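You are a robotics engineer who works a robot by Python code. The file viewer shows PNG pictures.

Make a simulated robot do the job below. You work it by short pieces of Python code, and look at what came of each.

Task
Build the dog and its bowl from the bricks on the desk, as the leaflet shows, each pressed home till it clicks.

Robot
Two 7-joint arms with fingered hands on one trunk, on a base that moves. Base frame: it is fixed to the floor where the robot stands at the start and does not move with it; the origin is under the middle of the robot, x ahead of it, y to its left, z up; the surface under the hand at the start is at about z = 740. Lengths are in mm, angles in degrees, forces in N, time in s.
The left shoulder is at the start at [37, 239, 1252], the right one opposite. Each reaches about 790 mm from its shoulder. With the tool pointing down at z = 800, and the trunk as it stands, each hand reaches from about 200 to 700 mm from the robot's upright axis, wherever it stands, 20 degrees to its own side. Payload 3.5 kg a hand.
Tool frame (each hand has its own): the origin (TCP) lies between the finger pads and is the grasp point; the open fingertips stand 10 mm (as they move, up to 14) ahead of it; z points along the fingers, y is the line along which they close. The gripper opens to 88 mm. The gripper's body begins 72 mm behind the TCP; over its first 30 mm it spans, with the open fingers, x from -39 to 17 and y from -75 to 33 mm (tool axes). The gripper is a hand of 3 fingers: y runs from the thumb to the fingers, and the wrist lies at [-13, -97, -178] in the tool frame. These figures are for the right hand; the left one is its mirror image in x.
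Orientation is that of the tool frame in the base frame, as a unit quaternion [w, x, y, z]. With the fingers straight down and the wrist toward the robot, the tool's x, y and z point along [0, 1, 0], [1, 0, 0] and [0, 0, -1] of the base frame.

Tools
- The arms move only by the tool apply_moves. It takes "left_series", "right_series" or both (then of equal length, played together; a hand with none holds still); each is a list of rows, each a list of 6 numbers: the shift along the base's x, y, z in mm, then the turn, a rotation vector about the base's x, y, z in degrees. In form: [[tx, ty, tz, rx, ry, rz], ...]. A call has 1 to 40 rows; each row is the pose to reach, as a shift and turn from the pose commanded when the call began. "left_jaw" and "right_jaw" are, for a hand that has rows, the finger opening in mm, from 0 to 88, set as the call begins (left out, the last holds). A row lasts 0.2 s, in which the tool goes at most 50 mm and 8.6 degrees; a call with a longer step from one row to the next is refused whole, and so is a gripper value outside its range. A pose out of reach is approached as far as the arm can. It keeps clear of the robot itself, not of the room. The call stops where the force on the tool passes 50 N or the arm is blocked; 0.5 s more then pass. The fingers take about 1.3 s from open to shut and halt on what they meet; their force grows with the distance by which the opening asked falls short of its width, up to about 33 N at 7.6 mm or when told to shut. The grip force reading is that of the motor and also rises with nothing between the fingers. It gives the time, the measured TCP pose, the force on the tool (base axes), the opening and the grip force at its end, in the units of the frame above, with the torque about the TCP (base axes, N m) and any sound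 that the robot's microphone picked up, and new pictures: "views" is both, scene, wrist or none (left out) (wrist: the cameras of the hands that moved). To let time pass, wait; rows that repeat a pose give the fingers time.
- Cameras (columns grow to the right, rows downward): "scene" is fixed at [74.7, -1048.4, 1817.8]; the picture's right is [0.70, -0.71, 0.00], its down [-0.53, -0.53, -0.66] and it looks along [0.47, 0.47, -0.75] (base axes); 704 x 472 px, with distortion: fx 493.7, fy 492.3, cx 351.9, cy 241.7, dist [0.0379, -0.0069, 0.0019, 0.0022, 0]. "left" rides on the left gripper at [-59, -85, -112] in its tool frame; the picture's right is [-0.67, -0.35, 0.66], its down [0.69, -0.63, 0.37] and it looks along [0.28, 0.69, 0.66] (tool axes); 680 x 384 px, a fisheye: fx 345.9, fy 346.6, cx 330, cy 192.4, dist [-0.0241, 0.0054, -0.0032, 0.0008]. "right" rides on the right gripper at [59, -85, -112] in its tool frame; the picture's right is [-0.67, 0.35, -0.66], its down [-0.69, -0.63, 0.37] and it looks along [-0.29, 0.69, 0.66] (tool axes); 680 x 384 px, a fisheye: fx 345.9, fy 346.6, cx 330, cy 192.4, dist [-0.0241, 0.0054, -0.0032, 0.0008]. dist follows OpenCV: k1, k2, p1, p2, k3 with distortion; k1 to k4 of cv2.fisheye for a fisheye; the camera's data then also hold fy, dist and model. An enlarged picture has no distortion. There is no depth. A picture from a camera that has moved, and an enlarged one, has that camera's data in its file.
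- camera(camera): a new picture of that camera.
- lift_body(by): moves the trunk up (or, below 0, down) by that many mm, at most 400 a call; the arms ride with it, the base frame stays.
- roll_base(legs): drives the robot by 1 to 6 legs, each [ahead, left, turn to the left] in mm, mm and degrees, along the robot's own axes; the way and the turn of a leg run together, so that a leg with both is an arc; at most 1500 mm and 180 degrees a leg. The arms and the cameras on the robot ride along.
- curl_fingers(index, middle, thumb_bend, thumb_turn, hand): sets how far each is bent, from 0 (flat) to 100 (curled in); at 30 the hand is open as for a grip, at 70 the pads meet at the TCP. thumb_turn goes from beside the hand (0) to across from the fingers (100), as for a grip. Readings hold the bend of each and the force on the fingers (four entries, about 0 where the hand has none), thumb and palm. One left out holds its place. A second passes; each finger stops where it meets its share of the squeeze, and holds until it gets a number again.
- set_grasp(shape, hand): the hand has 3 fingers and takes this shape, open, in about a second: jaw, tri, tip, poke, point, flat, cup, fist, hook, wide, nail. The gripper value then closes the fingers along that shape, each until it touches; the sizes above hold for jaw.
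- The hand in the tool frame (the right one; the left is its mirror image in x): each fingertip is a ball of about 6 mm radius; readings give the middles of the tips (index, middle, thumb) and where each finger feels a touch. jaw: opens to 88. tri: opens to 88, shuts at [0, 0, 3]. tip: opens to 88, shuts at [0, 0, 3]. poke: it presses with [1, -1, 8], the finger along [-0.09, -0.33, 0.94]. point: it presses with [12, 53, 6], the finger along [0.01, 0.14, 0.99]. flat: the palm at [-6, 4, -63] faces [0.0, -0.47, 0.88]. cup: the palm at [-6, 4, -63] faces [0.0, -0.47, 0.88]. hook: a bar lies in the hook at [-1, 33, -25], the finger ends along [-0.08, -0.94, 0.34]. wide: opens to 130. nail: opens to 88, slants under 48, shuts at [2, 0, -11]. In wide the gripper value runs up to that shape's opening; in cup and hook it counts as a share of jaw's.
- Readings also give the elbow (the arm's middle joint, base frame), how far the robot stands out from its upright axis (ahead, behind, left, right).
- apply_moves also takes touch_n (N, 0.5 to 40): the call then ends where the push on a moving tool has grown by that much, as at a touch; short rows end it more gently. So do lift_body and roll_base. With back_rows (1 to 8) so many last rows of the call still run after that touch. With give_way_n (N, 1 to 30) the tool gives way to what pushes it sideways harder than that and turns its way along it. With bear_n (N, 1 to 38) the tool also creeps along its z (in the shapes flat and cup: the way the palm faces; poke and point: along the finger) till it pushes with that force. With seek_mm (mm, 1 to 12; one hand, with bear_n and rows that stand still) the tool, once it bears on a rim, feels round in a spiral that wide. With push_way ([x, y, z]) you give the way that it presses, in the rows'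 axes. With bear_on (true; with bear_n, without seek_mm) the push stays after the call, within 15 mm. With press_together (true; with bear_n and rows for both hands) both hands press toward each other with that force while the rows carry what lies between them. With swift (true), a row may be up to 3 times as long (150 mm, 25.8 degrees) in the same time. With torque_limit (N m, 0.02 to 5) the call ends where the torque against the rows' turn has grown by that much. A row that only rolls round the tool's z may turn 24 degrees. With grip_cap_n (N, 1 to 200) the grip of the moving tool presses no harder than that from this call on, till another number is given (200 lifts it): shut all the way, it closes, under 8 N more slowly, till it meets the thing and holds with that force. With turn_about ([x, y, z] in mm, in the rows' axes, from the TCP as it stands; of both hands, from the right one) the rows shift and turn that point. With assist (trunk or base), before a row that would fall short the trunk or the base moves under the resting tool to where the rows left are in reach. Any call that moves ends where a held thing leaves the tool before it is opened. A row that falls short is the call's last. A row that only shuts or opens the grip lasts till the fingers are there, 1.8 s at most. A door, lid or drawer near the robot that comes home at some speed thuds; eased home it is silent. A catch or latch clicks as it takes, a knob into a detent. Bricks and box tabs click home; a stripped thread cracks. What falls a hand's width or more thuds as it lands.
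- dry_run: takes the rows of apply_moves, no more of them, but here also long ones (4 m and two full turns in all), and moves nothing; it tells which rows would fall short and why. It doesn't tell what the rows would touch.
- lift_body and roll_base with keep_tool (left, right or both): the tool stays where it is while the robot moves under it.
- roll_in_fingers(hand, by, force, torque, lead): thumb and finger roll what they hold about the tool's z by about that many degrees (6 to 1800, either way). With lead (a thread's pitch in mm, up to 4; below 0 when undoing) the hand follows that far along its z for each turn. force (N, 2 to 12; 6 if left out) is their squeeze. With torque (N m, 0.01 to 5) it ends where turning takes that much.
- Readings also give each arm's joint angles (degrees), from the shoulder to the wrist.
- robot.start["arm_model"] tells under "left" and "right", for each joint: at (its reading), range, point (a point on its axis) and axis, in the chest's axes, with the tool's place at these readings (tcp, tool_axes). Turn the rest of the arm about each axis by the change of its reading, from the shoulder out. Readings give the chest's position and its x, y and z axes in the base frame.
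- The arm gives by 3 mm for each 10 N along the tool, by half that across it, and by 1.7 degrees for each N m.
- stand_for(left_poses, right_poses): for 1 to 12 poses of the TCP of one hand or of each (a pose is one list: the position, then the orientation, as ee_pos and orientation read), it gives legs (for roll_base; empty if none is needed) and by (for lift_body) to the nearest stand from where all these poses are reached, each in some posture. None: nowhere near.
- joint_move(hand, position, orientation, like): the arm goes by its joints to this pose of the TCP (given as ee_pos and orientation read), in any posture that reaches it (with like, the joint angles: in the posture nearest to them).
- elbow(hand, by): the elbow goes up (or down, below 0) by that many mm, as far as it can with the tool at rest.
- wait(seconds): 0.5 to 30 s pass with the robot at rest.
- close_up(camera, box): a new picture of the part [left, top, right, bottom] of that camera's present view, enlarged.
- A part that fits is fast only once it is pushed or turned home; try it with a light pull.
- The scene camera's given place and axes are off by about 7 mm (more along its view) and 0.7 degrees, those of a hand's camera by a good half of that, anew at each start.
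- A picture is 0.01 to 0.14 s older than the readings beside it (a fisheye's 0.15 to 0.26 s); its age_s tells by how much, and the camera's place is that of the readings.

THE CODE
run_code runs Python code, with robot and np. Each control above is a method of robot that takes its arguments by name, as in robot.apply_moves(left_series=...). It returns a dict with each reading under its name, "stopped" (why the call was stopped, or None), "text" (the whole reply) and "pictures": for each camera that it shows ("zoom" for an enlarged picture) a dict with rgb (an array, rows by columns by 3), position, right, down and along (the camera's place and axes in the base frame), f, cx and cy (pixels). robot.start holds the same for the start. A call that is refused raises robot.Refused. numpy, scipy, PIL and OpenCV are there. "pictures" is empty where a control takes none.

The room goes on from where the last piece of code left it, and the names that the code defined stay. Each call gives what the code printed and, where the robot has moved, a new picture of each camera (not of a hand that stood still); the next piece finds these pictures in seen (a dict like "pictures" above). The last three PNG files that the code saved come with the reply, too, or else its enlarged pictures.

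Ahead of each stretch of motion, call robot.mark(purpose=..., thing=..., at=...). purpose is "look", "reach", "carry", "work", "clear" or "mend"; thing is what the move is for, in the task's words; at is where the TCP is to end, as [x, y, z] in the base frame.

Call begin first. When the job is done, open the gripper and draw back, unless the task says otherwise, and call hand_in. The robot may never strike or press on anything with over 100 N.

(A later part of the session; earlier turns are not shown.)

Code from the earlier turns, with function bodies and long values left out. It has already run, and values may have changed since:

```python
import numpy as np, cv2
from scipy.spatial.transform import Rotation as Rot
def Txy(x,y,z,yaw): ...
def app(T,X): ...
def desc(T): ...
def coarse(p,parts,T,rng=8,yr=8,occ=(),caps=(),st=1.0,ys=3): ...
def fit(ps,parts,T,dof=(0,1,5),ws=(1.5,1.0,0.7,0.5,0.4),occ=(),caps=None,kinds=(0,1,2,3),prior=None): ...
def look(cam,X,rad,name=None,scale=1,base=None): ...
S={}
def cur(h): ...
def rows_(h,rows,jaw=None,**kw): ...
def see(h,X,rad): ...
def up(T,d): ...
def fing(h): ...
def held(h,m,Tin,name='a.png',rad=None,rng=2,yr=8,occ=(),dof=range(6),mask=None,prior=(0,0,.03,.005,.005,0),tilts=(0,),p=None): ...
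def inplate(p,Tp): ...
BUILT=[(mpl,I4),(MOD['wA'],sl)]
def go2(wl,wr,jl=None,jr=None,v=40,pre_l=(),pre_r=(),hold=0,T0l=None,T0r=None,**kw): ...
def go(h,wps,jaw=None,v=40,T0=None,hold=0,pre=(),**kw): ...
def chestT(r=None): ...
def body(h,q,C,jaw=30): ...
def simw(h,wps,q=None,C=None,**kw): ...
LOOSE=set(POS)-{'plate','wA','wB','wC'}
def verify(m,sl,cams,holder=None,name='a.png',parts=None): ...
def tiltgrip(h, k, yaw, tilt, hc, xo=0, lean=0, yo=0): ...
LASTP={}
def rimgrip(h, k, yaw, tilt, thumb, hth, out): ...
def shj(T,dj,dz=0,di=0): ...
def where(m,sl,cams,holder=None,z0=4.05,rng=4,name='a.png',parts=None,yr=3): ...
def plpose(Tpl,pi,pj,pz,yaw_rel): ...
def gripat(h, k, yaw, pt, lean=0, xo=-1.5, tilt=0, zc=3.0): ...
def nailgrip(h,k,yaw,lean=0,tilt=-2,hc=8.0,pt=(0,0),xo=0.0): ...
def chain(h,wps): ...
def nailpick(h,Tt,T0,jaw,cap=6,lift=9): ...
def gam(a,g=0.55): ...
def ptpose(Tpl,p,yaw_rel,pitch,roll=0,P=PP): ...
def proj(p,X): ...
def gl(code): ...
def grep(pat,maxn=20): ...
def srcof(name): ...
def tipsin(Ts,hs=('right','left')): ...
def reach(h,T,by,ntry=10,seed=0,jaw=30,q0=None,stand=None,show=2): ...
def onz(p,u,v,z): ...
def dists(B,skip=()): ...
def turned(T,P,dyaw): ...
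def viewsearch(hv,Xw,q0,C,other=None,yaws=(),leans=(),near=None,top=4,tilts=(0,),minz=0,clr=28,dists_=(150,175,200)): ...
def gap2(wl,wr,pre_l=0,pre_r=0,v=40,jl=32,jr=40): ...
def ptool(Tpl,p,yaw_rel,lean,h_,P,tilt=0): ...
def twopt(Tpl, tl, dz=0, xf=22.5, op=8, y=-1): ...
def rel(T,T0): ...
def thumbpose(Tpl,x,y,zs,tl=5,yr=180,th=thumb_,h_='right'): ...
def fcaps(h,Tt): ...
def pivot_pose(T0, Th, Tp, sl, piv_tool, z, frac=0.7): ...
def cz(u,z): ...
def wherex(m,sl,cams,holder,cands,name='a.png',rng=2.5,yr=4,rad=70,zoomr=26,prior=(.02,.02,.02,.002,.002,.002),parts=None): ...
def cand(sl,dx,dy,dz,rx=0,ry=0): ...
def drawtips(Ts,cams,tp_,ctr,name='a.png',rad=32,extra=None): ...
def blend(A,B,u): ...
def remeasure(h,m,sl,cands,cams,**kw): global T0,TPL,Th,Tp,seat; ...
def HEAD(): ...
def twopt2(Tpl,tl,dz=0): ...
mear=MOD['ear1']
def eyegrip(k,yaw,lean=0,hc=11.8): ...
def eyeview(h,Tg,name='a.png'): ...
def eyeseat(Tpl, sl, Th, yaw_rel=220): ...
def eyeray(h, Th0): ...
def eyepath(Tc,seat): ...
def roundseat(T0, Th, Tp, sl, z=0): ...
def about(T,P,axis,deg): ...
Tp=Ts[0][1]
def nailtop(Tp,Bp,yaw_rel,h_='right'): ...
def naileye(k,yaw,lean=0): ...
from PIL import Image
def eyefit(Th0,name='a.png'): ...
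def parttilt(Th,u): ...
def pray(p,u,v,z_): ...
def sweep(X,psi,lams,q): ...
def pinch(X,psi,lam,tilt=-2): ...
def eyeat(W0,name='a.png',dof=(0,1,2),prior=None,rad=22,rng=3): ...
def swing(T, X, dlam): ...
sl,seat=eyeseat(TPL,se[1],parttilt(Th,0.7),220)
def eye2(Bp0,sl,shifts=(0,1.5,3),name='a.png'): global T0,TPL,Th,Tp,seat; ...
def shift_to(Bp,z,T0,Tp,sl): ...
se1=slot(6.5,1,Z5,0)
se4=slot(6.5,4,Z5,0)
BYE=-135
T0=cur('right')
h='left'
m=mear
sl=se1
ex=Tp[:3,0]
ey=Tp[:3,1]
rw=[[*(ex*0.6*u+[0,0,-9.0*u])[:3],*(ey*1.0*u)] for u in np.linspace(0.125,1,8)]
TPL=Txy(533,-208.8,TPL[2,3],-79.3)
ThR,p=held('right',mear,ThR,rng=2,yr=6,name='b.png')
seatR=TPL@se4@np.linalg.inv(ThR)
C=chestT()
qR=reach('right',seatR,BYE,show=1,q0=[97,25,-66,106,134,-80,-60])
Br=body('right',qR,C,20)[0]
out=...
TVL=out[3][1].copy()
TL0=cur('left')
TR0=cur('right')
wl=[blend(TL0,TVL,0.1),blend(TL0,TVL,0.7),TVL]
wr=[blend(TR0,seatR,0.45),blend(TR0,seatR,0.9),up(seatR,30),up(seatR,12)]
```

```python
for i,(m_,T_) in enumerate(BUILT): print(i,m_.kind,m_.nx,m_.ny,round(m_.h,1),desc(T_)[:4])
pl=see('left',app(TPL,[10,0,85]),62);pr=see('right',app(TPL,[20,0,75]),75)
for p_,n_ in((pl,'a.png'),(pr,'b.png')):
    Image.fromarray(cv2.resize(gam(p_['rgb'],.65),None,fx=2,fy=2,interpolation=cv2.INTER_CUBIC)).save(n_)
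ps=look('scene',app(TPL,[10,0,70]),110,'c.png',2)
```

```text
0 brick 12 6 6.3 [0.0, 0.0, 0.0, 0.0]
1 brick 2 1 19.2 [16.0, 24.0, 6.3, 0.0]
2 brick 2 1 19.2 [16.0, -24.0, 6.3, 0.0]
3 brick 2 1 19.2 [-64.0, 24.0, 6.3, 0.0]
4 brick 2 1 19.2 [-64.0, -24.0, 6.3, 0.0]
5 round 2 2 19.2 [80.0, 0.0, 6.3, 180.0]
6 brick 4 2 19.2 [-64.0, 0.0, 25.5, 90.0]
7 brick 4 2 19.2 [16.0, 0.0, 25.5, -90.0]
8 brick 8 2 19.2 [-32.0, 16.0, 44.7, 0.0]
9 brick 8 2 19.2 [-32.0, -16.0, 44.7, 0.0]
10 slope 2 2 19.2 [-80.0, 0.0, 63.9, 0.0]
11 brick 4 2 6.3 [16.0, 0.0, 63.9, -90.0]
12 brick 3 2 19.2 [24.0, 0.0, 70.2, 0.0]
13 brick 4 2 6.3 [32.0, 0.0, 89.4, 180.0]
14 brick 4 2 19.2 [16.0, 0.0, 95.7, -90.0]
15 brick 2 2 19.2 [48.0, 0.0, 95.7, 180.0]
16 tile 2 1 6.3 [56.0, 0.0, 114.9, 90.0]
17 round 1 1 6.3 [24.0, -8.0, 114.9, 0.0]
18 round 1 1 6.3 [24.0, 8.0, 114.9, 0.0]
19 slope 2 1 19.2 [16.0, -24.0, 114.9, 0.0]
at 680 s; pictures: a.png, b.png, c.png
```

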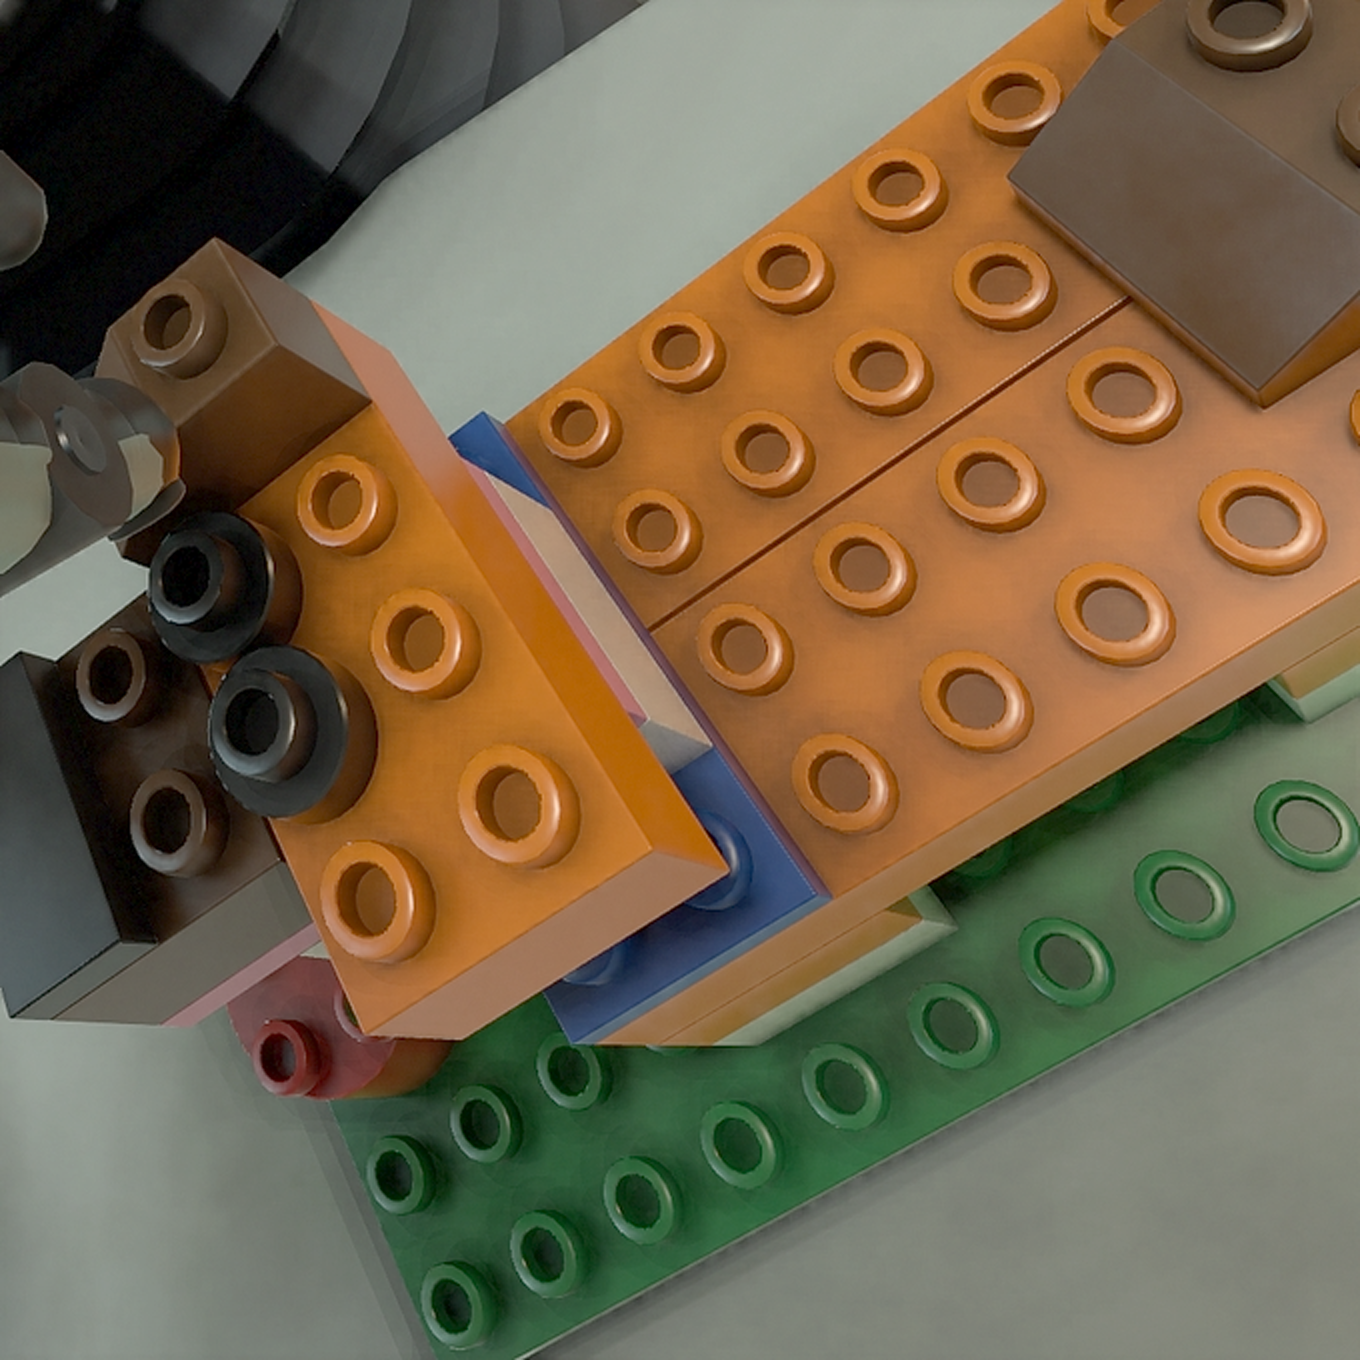

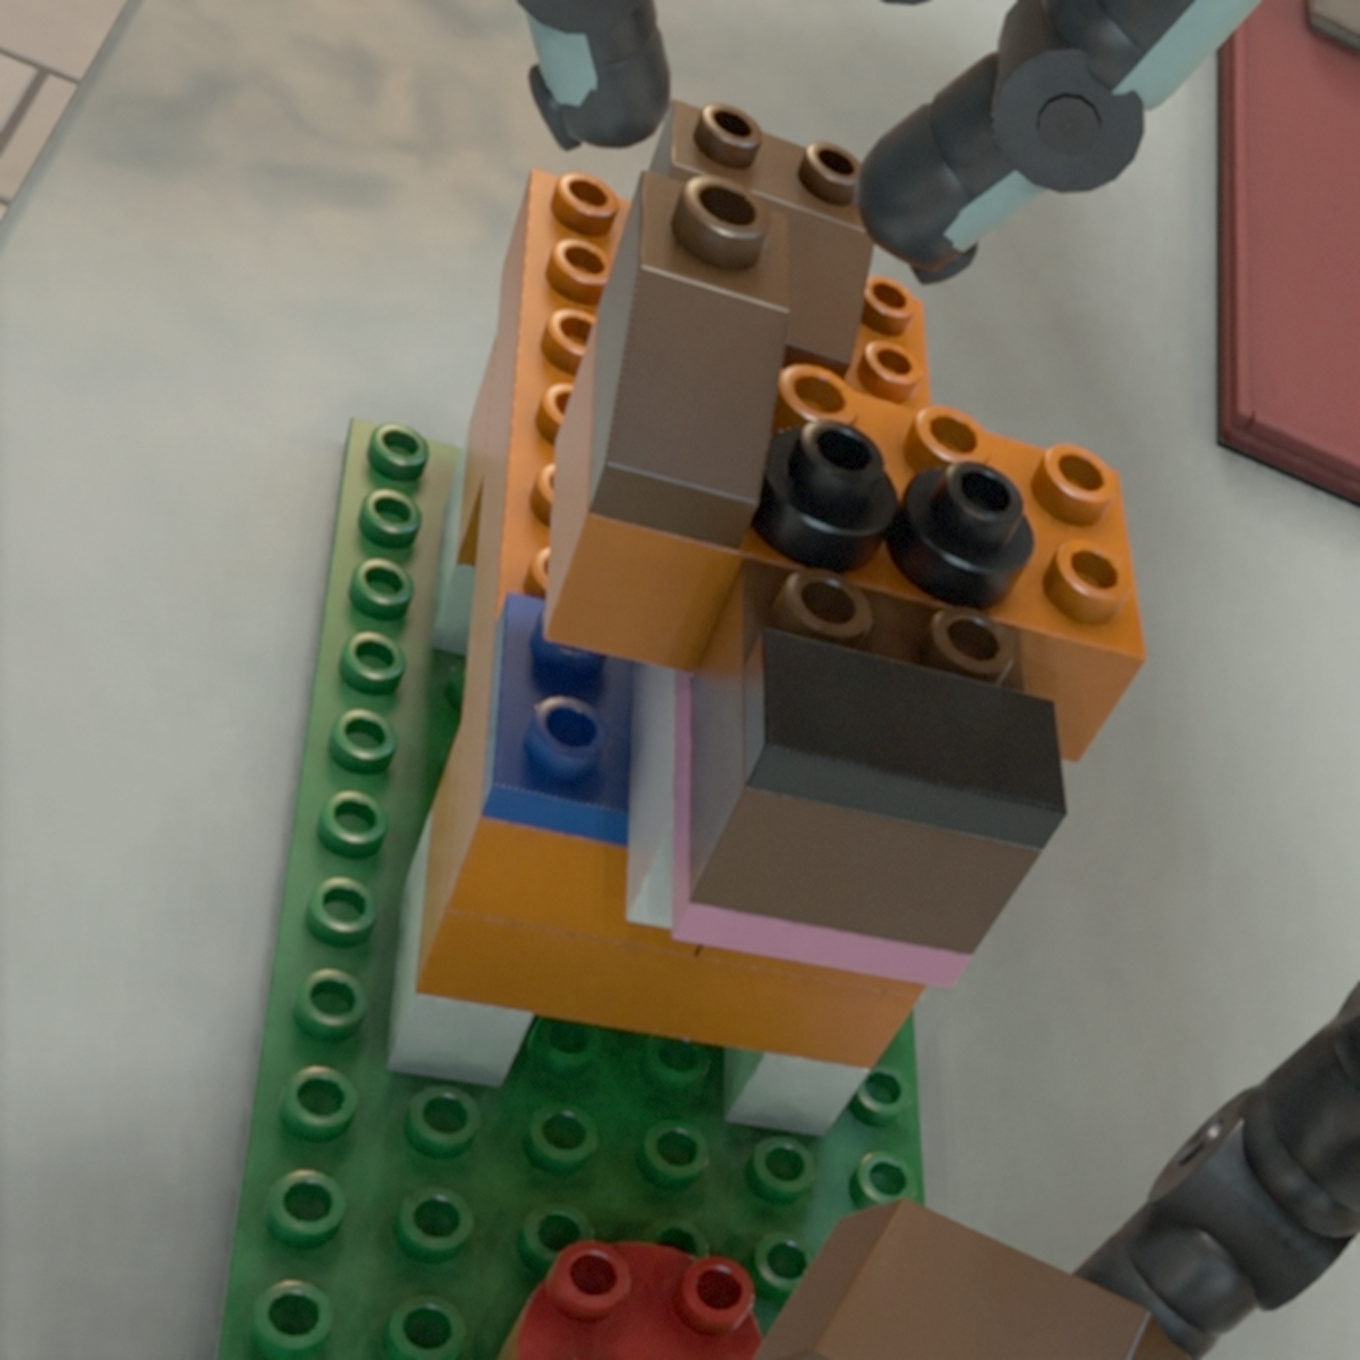

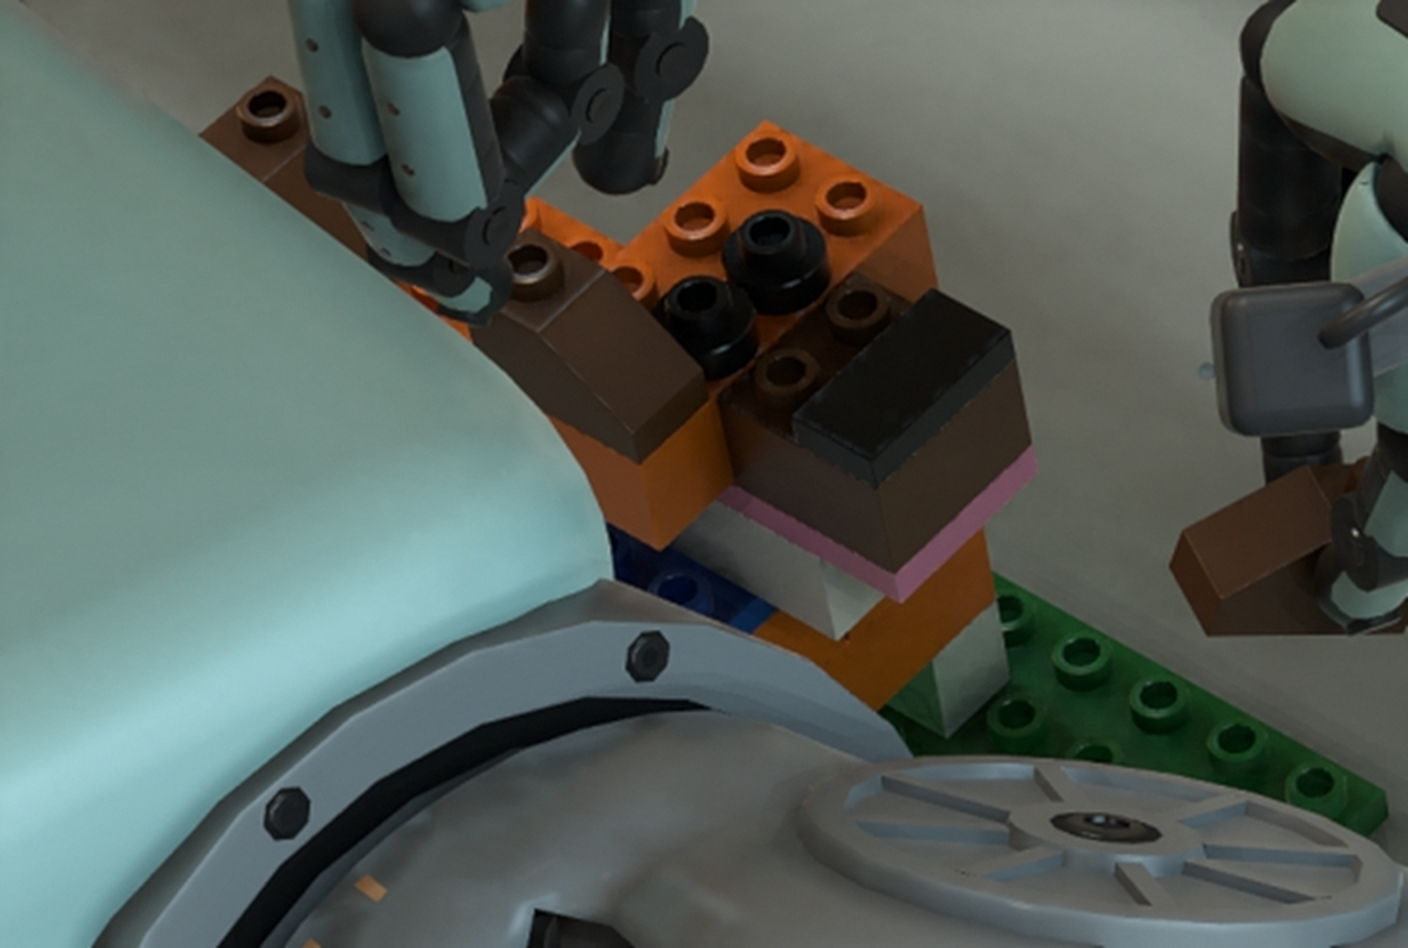

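```python
NAMES=['plate','legFL','legFR','legBL','legBR','bowl','hipB','hipF','bodyL','bodyR','tail','collar','neck','pink','head','snout','nose','eye1','eye2','ear1','ear2']
def audit(cams,ids,ref,centre=(10,0,80),rad=75,dof=range(6),name=None):
    vs=[]
    for cam in cams:
        q=see(cam,app(TPL,centre),rad if cam!='scene' else rad*1.6);q.setdefault('caps',[])
        for h_ in('left','right'):
            if h_!=cam: q['caps']=list(q['caps'])+fcaps(h_,cur(h_))
        T=coarse(q,BUILT,LASTP.get(cam,TPL),rng=4,yr=1,ys=1,caps=q['caps'],st=0.75)
        T,inf=fit(q,BUILT,T,dof=(0,1,2,5),ws=(1.5,1,.7,.5))
        R_=[BUILT[i] for i in ref];O_=[(m_,T@T_) for i,(m_,T_) in enumerate(BUILT) if i not in ref]
        T,inf=fit(q,R_,T,dof=range(6),ws=(.7,.5,.4,.3),occ=O_,prior=(0,0,.1,.5,.5,0));print(cam,desc(T),inf['med'],inf['used'],inf['n'])
        vs.append(inplate(q,T))
    for i in ids:
        m_,T_=BUILT[i];O_=[b for j,b in enumerate(BUILT) if j!=i]
        try: B,inf=fit(vs,m_,T_,dof=dof,ws=(.8,.6,.5,.4,.3),occ=O_,prior=(.05,.05,.05,.05,.05,.05))
        except Exception as e: print(NAMES[i],'n/a');continue
        print(f'{NAMES[i]:7s}',(B[:3,3]-T_[:3,3]).round(2),Rot.from_matrix(B[:3,:3]@T_[:3,:3].T).as_rotvec(degrees=True).round(2),inf['med'],inf['used'],inf['n'])
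    return vs
vs=audit(['left','right'],range(len(BUILT)),[0,1,2,6,7,8,9,10,11])
```

```text
left [529.53, -210.79, 740.93, -79.4, -0.14, -0.16] 0.116 2969 3199
right [535.86, -208.72, 739.64, -79.57, -0.05, 0.06] 0.103 2364 2734
plate   [ 0.05 -0.04 -0.02] [-0.09  0.01  0.01] 0.118 2175 2388
legFL   [-0.7   0.13  0.01] [-0.4   0.92 -0.16] 0.053 52 53
legFR   [ 4.8  -0.69 -2.29] [ 1.32 -1.18 -0.73] 0.075 40 93
legBL   [-0.91 -0.65 -2.41] [-3.5   4.8  -0.55] 0.018 39 54
legBR   [-0.06 -0.29  0.01] [-2.1   0.42 -0.19] 0.113 23 25
bowl    [-0.01 -0.15 -0.09] [-0.17  0.24 -0.37] 0.095 110 116
hipB    [-0.11  0.02  0.  ] [-0.16  0.4   0.03] 0.029 46 47
hipF    [ 0.3  -0.06  0.32] [-0.04 -0.33  0.14] 0.041 90 92
bodyL   [-0.11  0.03 -0.2 ] [0.22 0.25 0.04] 0.108 674 718
bodyR   [-0.03  0.06 -0.04] [ 0.17  0.04 -0.03] 0.076 853 904
tail    [0.22 0.09 0.17] [ 0.43 -0.5  -0.54] 0.082 366 409
collar  [ 0.27 -0.14 -0.32] [-0.55 -1.3  -0.19] 0.065 190 226
neck    [ 0.16 -0.03  0.51] [ 1.33  0.36 -0.15] 0.031 61 62
pink    [ 0.29 -0.41  0.52] [0.68 0.36 0.3 ] 0.017 67 68
head    [ 0.19 -0.38  0.26] [0.99 0.09 0.01] 0.06 681 714
snout   [-0.04 -0.35  0.14] [ 0.92  0.86 -0.15] 0.07 282 311
nose    [ 0.22 -0.72  0.3 ] [ 0.55  0.49 -0.39] 0.08 189 193
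eye1    [ 0.15 -1.07  0.15] [-0.73  1.7   3.66] 0.113 144 174
eye2    [ 0.28 -0.9   0.33] [ 0.04 -0.02 -0.01] 0.077 157 182
ear1    [ 0.3  -0.77  0.07] [ 1.26 -0.25  0.27] 0.078 294 330
at 680 s; pictures: 2221_zoom.png, 2223_zoom.png
```

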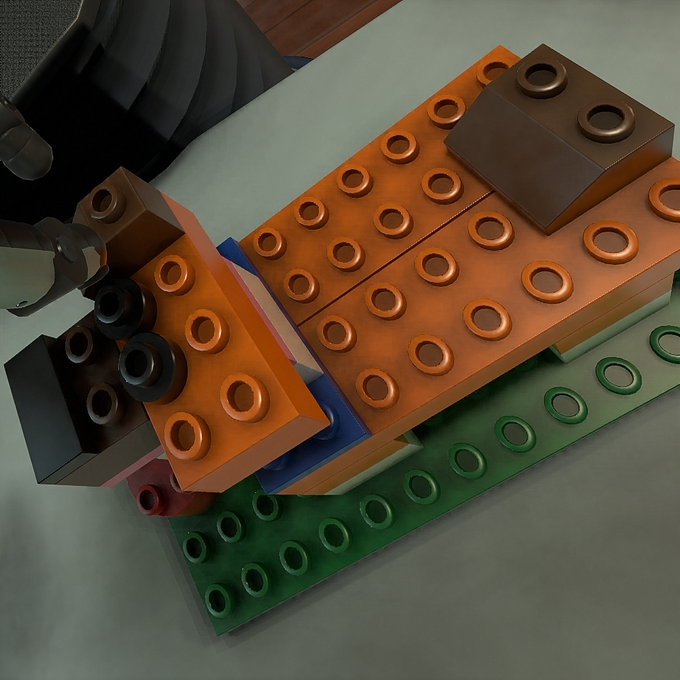

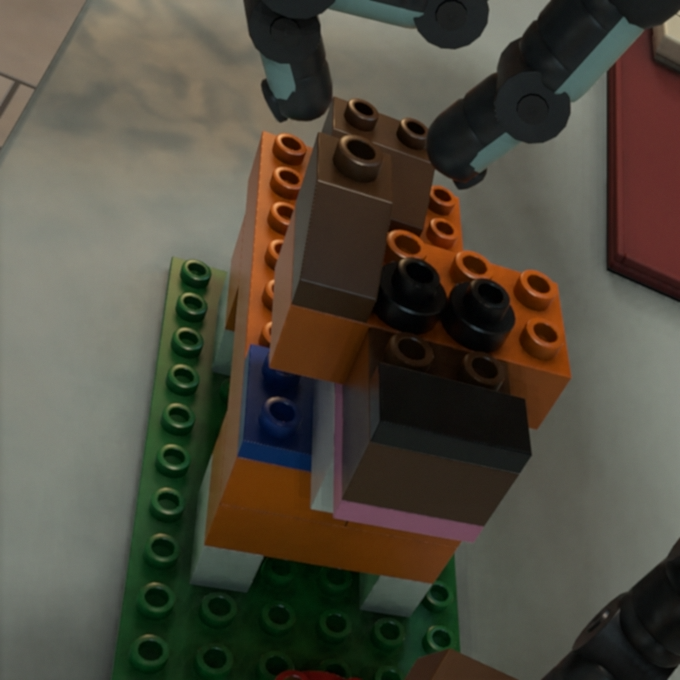

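```python
robot.mark(purpose='carry',thing='second ear',at=[float(v) for v in seatR[:3,3].round()])
go2(wl,wr,v=38,pre_r=[[0,0,1],[0,0,2]],hold=2)
h='right';m=mear;sl=se4;Th=ThR
Bp,Ts=remeasure(h,m,sl,[cand(sl,0,0,12),np.linalg.inv(TPL)@cur(h)@Th],['left'],rng=4,yr=4,zoomr=32)
```

```text
t 686.1 stopped None
  left [604.5, -107.9, 874.5] [-70.2   0.2 -15.1] F [0.3, -0.6, -0.6] T [-0.01, 0.01, -0.02] w 17.4 g 0.1 elb [394.0, 175.3, 1057.5]
  right [561.0, -217.2, 883.0] [-168.7   -3.4  -10.5] F [-0.3, -0.4, -0.8] T [-0.01, 0.0, 0.01] w 9.5 g 12.0 elb [625.1, -501.3, 1037.1]
  > left_mean force : [0.04, 0.0, -0.02]
  > right_mean force : [-0.05, -0.13, 0.14]
  > right_touch : [[1.5, 7.6, 3.0], None, [0.8, -9.0, 3.9]]
  > left joints allow a turn about the tool's z of : [50.0, -110.0]
  > right joints allow a turn about the tool's z of : [190.0, -160.0]
right plate [535.09, -208.58, 739.78, -79.53, 0.03, 0.17] 0.124 4162 4905
  local right [ 0.03 -0.22  0.83] 0.073 531 589
left plate [532.27, -211.2, 740.44, -79.57, 0.08, 0.37] 0.145 2684 3028
  local left [ 0.22 -0.43  0.11] 0.067 575 626
0.1073 plate-frame offset [-1.59  2.27 11.17] rot [-1.6 -0.6 -0.2] corner z [11.2 10.8 11.5 11.1] 0.083 251 263
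0.1073 plate-frame offset [-1.59  2.27 11.17] rot [-1.6 -0.6 -0.2] corner z [11.2 10.8 11.5 11.1] 0.083 251 263
Th [6.16, -1.4, 16.7, 0.88, 10.71, -177.19] F [-0.3, -0.4, -0.8]
at 686 s; pictures: scene, right, left, a.png
```

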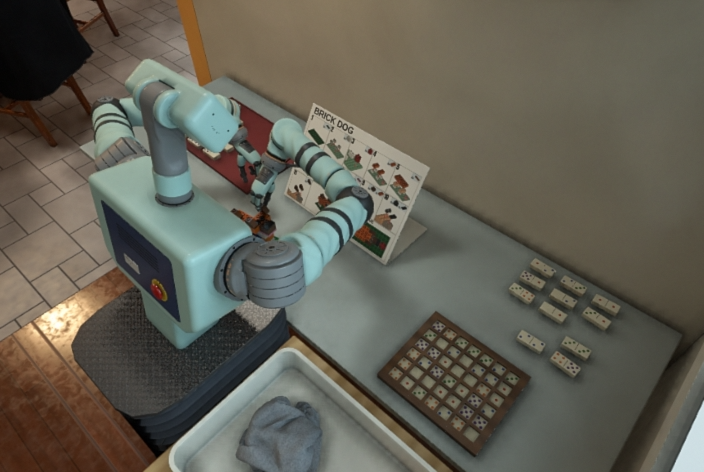

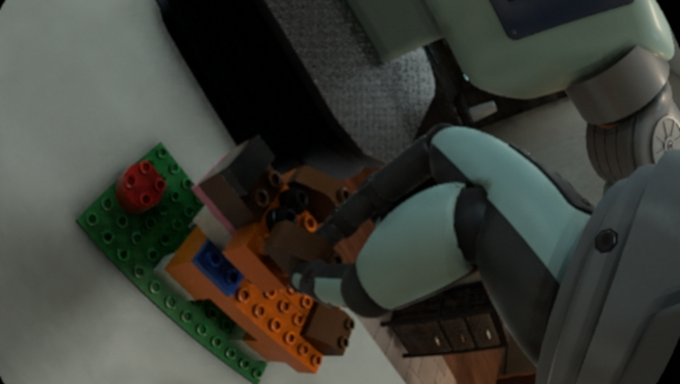

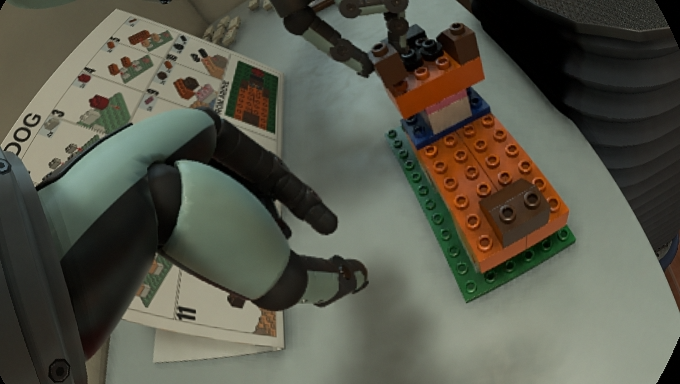

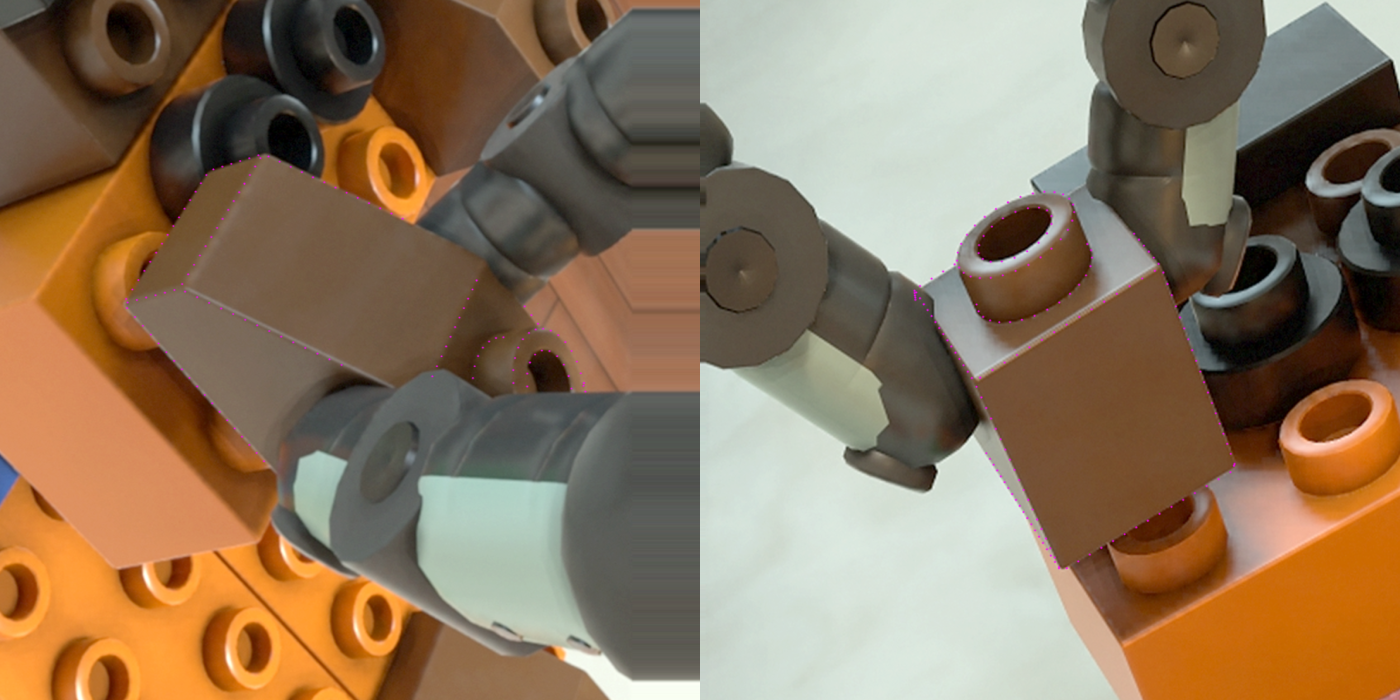

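```python
HEAD=BUILT[12:]
Bp,Ts=remeasure(h,m,sl,[Bp],['left'],rng=1.5,yr=2,zoomr=32,parts=HEAD,name=None)
go(h,[up(seat,9),up(seat,7)],T0=T0,v=6,hold=2)
Bp,Ts=remeasure(h,m,sl,[cand(sl,0,0,7)],['left'],rng=2,yr=2,zoomr=32,parts=HEAD)
```

```text
right plate [536.03, -208.53, 740.43, -79.33, 0.06, 0.75] 0.112 952 1084
Traceback (most recent call last):
  File "code331", line 2, in <module>
    Bp,Ts=remeasure(h,m,sl,[Bp],['left'],rng=1.5,yr=2,zoomr=32,parts=HEAD,name=None)
          ~~~~~~~~~^^^^^^^^^^^^^^^^^^^^^^^^^^^^^^^^^^^^^^^^^^^^^^^^^^^^^^^^^^^^^^^^^
  File "code238", line 3, in remeasure
    Bp,Ts=wherex(m,sl,[h]+cams,h,cands,**kw);T0=Ts[0][0]['tool'];Tp=Ts[0][1];Th=np.linalg.inv(T0)@Tp@Bp;seat=Tp@sl@np.linalg.inv(Th)
          ~~~~~~^^^^^^^^^^^^^^^^^^^^^^^^^^^^
TypeError: 'list' object is not callable
at 686 s; pictures: 2236_zoom.png, 2238_zoom.png
```

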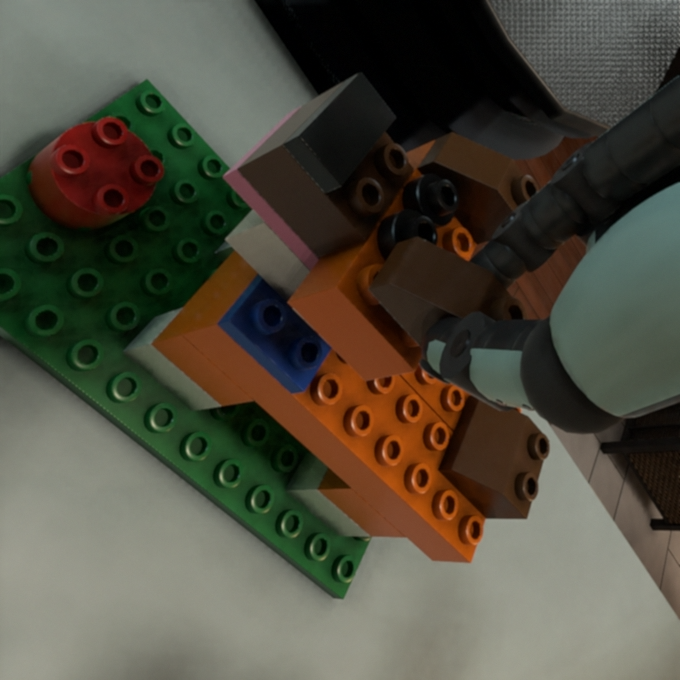

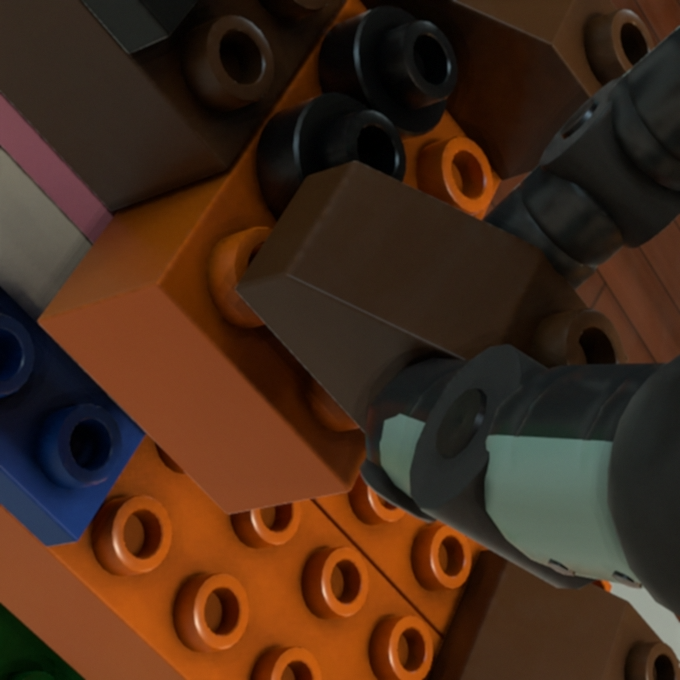

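```python
import dis
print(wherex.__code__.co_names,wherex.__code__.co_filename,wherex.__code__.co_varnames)
print([ (i.opname,i.argval) for i in dis.get_instructions(wherex) if i.opname in('LOAD_GLOBAL',) and i.argval=='HEAD'])
import linecache
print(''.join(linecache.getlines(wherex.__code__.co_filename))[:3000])
```

```text
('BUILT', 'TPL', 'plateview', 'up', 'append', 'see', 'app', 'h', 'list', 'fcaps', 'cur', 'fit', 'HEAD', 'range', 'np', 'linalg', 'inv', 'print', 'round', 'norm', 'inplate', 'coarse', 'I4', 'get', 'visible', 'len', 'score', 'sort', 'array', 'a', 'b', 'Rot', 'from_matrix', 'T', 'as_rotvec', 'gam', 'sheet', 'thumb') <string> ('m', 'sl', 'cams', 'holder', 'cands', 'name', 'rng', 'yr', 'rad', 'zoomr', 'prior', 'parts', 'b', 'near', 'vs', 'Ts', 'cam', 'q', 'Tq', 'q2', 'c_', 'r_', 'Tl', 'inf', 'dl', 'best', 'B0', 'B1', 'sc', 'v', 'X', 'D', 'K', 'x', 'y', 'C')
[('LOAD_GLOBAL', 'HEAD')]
at 686 s; pictures: none, as the robot has not moved
```

```python
ins=list(dis.get_instructions(wherex));k_=[i for i,x in enumerate(ins) if x.argval=='HEAD'][0]
print([(x.opname,x.argval) for x in ins[k_-8:k_+30]])
```

```text
[('STORE_FAST', 'r_'), ('STORE_FAST', 'c_'), ('BINARY_OP', 0), ('LOAD_FAST', 'q2'), ('LOAD_CONST', 'caps'), ('STORE_SUBSCR', None), ('LOAD_GLOBAL', 'fit'), ('LOAD_FAST', 'q2'), ('LOAD_GLOBAL', 'HEAD'), ('CALL', 0), ('LOAD_FAST', 'Tq'), ('LOAD_GLOBAL', 'range'), ('LOAD_CONST', 6), ('CALL', 1), ('LOAD_CONST', (0.8, 0.6, 0.5, 0.4, 0.3)), ('LOAD_FAST', 'm'), ('LOAD_FAST', 'Tq'), ('LOAD_FAST', 'cands'), ('LOAD_CONST', 0), ('BINARY_SUBSCR', None), ('BINARY_OP', 4), ('BUILD_TUPLE', 2), ('BUILD_LIST', 1), ('LOAD_CONST', (0.05, 0.05, 0.05, 1, 1, 1)), ('LOAD_CONST', ('dof', 'ws', 'occ', 'prior')), ('CALL_KW', 7), ('UNPACK_SEQUENCE', 2), ('STORE_FAST', 'Tl'),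 ('STORE_FAST', 'inf'), ('LOAD_GLOBAL', 'app'), ('LOAD_GLOBAL', 'np'), ('LOAD_ATTR', 'linalg'), ('LOAD_ATTR', 'inv'), ('LOAD_FAST', 'Tq'), ('CALL', 1), ('LOAD_FAST', 'Tl'), ('BINARY_OP', 4), ('LOAD_FAST', 'sl')]
at 686 s; pictures: none, as the robot has not moved
```

```python
HEAD=lambda: BUILT[13:20]
UPPER=BUILT[12:20]
Bp,Ts=remeasure(h,m,sl,[Bp],['left'],rng=1.5,yr=2,zoomr=32,parts=UPPER,name=None)
assert np.linalg.norm(Bp[:3,3]-sl[:3,3]-[-1.6,2.3,11.2])<1.5
go(h,[up(seat,9),up(seat,7)],T0=T0,v=6,hold=2)
Bp,Ts=remeasure(h,m,sl,[cand(sl,0,0,7)],['left'],rng=2,yr=2,zoomr=32,parts=UPPER)
```

```text
right plate [536.15, -208.46, 740.43, -79.36, 0.08, 0.82] 0.112 950 1082
  local right [-0.06 -0.04  0.  ] 0.07 518 574
left plate [533.5, -211.92, 740.18, -79.13, -0.07, 1.19] 0.09 863 923
  local left [ 0.13  0.   -0.12] 0.067 533 563
0.1071 plate-frame offset [-1.65  2.32 11.13] rot [-1.8 -0.2 -0.3] corner z [11.3 10.8 11.4 11. ] 0.092 252 262
Th [6.12, -1.42, 16.65, 0.92, 10.4, -177.17] F [-0.3, -0.4, -0.8]
t 687.2 stopped None
  right [557.7, -219.2, 879.9] [-168.7   -1.7  -10.5] F [0.2, 0.5, 0.0] T [-0.01, 0.0, 0.02] w 9.5 g 11.6 elb [627.1, -505.6, 1034.1]
  > left_mean force : [-0.41, -0.43, -0.22]
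  > right_mean force : [0.08, 0.35, -0.27]
  > right_touch : [[1.0, 6.5, 4.2], None, [1.5, -8.6, 2.8]]
  > right joints allow a turn about the tool's z of : [180.0, -160.0]
right plate [536.96, -208.89, 740.57, -79.4, 0.15, 0.83] 0.109 880 1023
  local right [-0.18 -0.29 -0.22] 0.077 456 509
left plate [533.94, -211.72, 739.83, -79.08, -0.11, 1.23] 0.097 824 900
  local left [-0.23  0.07 -0.04] 0.069 507 535
0.1071 plate-frame offset [ 0.54 -0.38  6.73] rot [-0.1  0.2  0. ] corner z [6.8 6.8 6.7 6.6] 0.085 243 247
Th [6.01, -1.3, 16.75, 0.43, 10.06, -177.09] F [0.2, 0.5, 0.0]
at 687 s; pictures: scene, right, a.png
```

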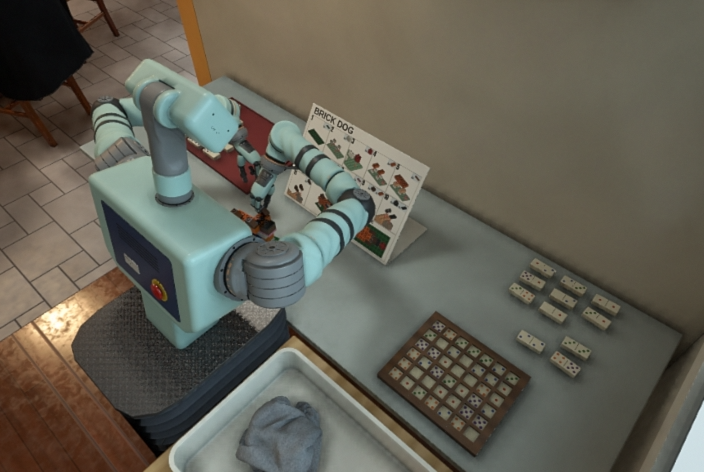

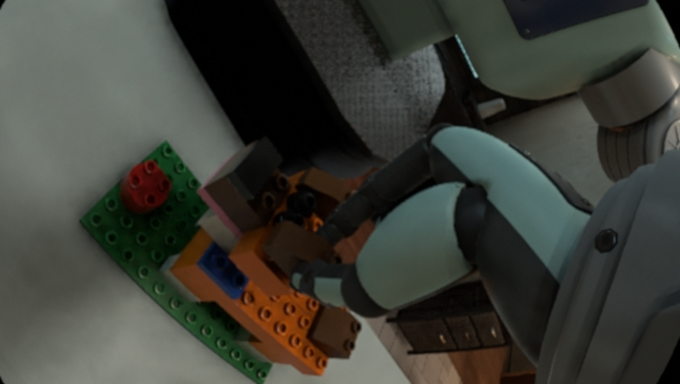

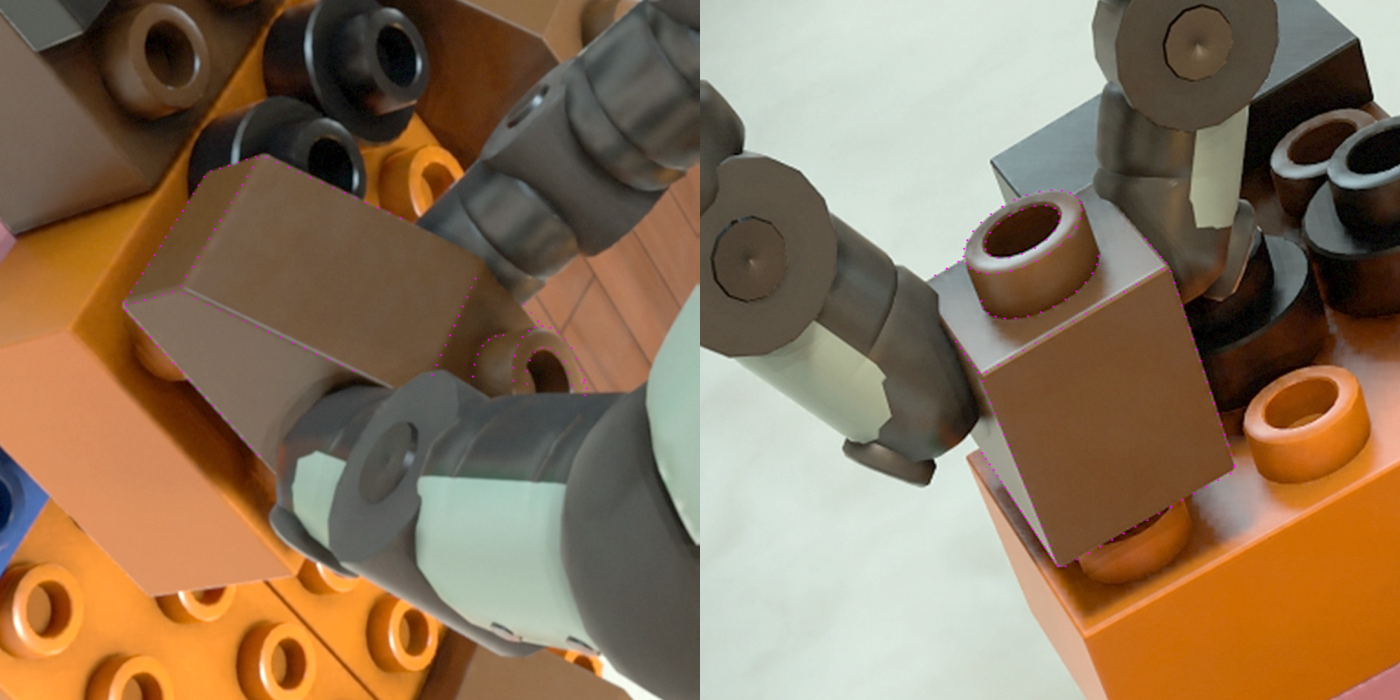

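```python
robot.mark(purpose='work',thing='press home: second ear',at=[float(v) for v in seat[:3,3].round()])
d=seat[:3,3]-T0[:3,3];print(d)
rw=[[d[0],d[1],-0.3],[d[0],d[1],-1.5]]+[[d[0],d[1],-z_] for z_ in (3,4.2,5.4,6.6,7.8,9.0)]
r=rows_(h,rw,touch_n=14,grip_cap_n=18)
Bp,Ts=remeasure(h,m,sl,[cand(sl,0,0,1.2),cand(sl,0,0,3.5)],['left'],rng=1.5,yr=2,zoomr=32,parts=UPPER);fing(h)
print('force on tool in plate axes',(Tp[:3,:3].T@np.array(S[h+'_ft_force'])).round(1))
```

```text
[ 0.35517102  0.70657479 -6.72776268]
t 689.3 stopped None
  right [558.0, -218.6, 872.3] [-168.7   -1.5  -10.7] F [0.9, 0.8, 4.0] T [-0.01, -0.03, 0.0] w 9.1 g 18.0 elb [622.6, -507.5, 1028.9]
  > right_touch : [[0.9, 5.8, 3.1], None, [1.4, -9.6, 2.8]]
  > right joints allow a turn about the tool's z of : [180.0, -160.0]
right plate [535.6, -209.08, 739.94, -79.41, 0.1, -0.1] 0.102 849 989
  local right [-0.2  -0.39 -0.43] 0.069 392 450
left plate [533.08, -211.54, 739.6, -79.02, -0.06, 0.33] 0.097 799 862
  local left [-0.02  0.04 -0.12] 0.075 456 476
0.1108 plate-frame offset [ 0.16 -0.    0.8 ] rot [ 0.3 -3.2 -0.2] corner z [-0.1 -0.   1.6  1.7] 0.084 209 215
0.0535 plate-frame offset [1.38 2.24 3.7 ] rot [ 3.7 -0.1  0.3] corner z [3.2 4.2 3.2 4.2] 0.147 136 251
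Th [6.37, -1.74, 15.8, 0.8, 13.88, -177.99] F [0.9, 0.8, 4.0]
  tips [[0.8, 9.2, 2.7], [-7.1, -1.3, -50.4], [0.5, -12.2, 3.2]] touch [[0.9, 5.8, 3.1], None, [1.4, -9.6, 2.8]] ff [16.4, 0.0, 0.0, 0.1, 18.1, 0.0] bend [67.0, 100.0, 64.0, 100.0]
force on tool in plate axes [-0.6  1.   4. ]
at 689 s; pictures: scene, right, a.png
```

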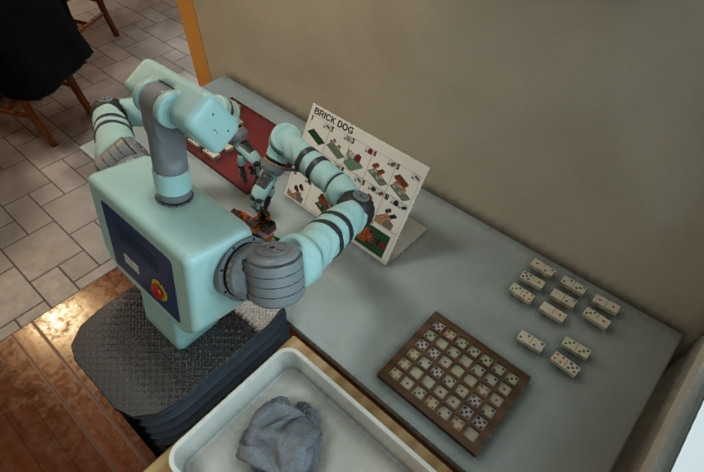

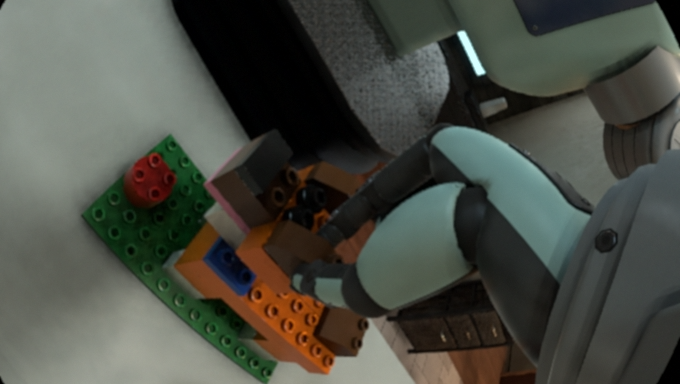

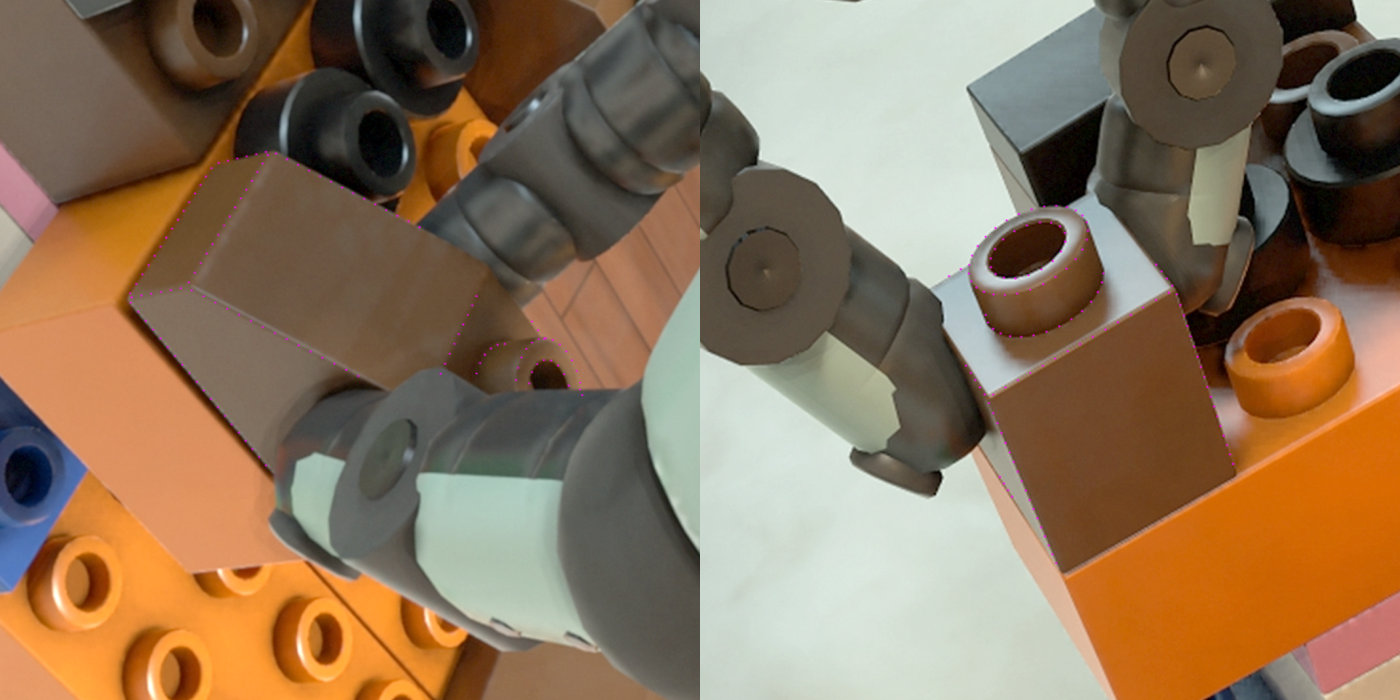

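```python
ex=Tp[:3,0];ey=Tp[:3,1]
rw=[[*(ex*1.6*min(1,u*1.5)-ey*0.5*u+[0,0,-5.6*u])[:3],*(ey*3.5*min(1,u*1.5))] for u in np.linspace(1/7,1,7)]
r=rows_(h,rw,touch_n=17)
Bp,Ts=remeasure(h,m,sl,[cand(sl,0,0,0.3)],['left'],rng=1.5,yr=2,zoomr=32,parts=UPPER);fing(h)
print('force on tool in plate axes',(Tp[:3,:3].T@np.array(S[h+'_ft_force'])).round(1))
```

```text
t 690.9 stopped None
  right [557.4, -219.8, 870.3] [-168.6   -1.2  -14. ] F [2.6, 1.5, 14.4] T [-0.02, -0.04, -0.06] w 9.7 g 18.1 elb [622.6, -517.8, 1015.5]
  > right_touch : [[0.6, 6.3, 3.4], None, [-0.1, -10.5, 2.7]]
  > right joints allow a turn about the tool's z of : [190.0, -160.0]
  > heard : click
right plate [534.98, -209.47, 741.57, -79.43, 0.17, -0.14] 0.103 862 997
  local right [-0.23 -0.45 -0.51] 0.071 384 434
left plate [532.61, -211.7, 739.58, -78.99, -0.01, 0.2] 0.087 786 843
  local left [ 0.06  0.03 -0.19] 0.063 429 448
0.1085 plate-frame offset [-0.11 -0.16 -0.08] rot [-0.2  0.  -0.4] corner z [-0.1 -0.1 -0.1 -0.1] 0.08 175 187
Th [5.88, -1.71, 15.02, 1.02, 13.76, -178.51] F [2.6, 1.5, 14.4]
  tips [[0.8, 9.2, 2.7], [-7.1, -1.3, -50.4], [0.4, -12.7, 2.7]] touch [[0.6, 6.3, 3.4], None, [-0.1, -10.5, 2.7]] ff [17.3, 0.0, 0.0, 0.0, 20.7, 0.0] bend [68.0, 100.0, 64.0, 100.0]
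force on tool in plate axes [-1.   2.9 14.4]
at 691 s; pictures: scene, right, a.png
```

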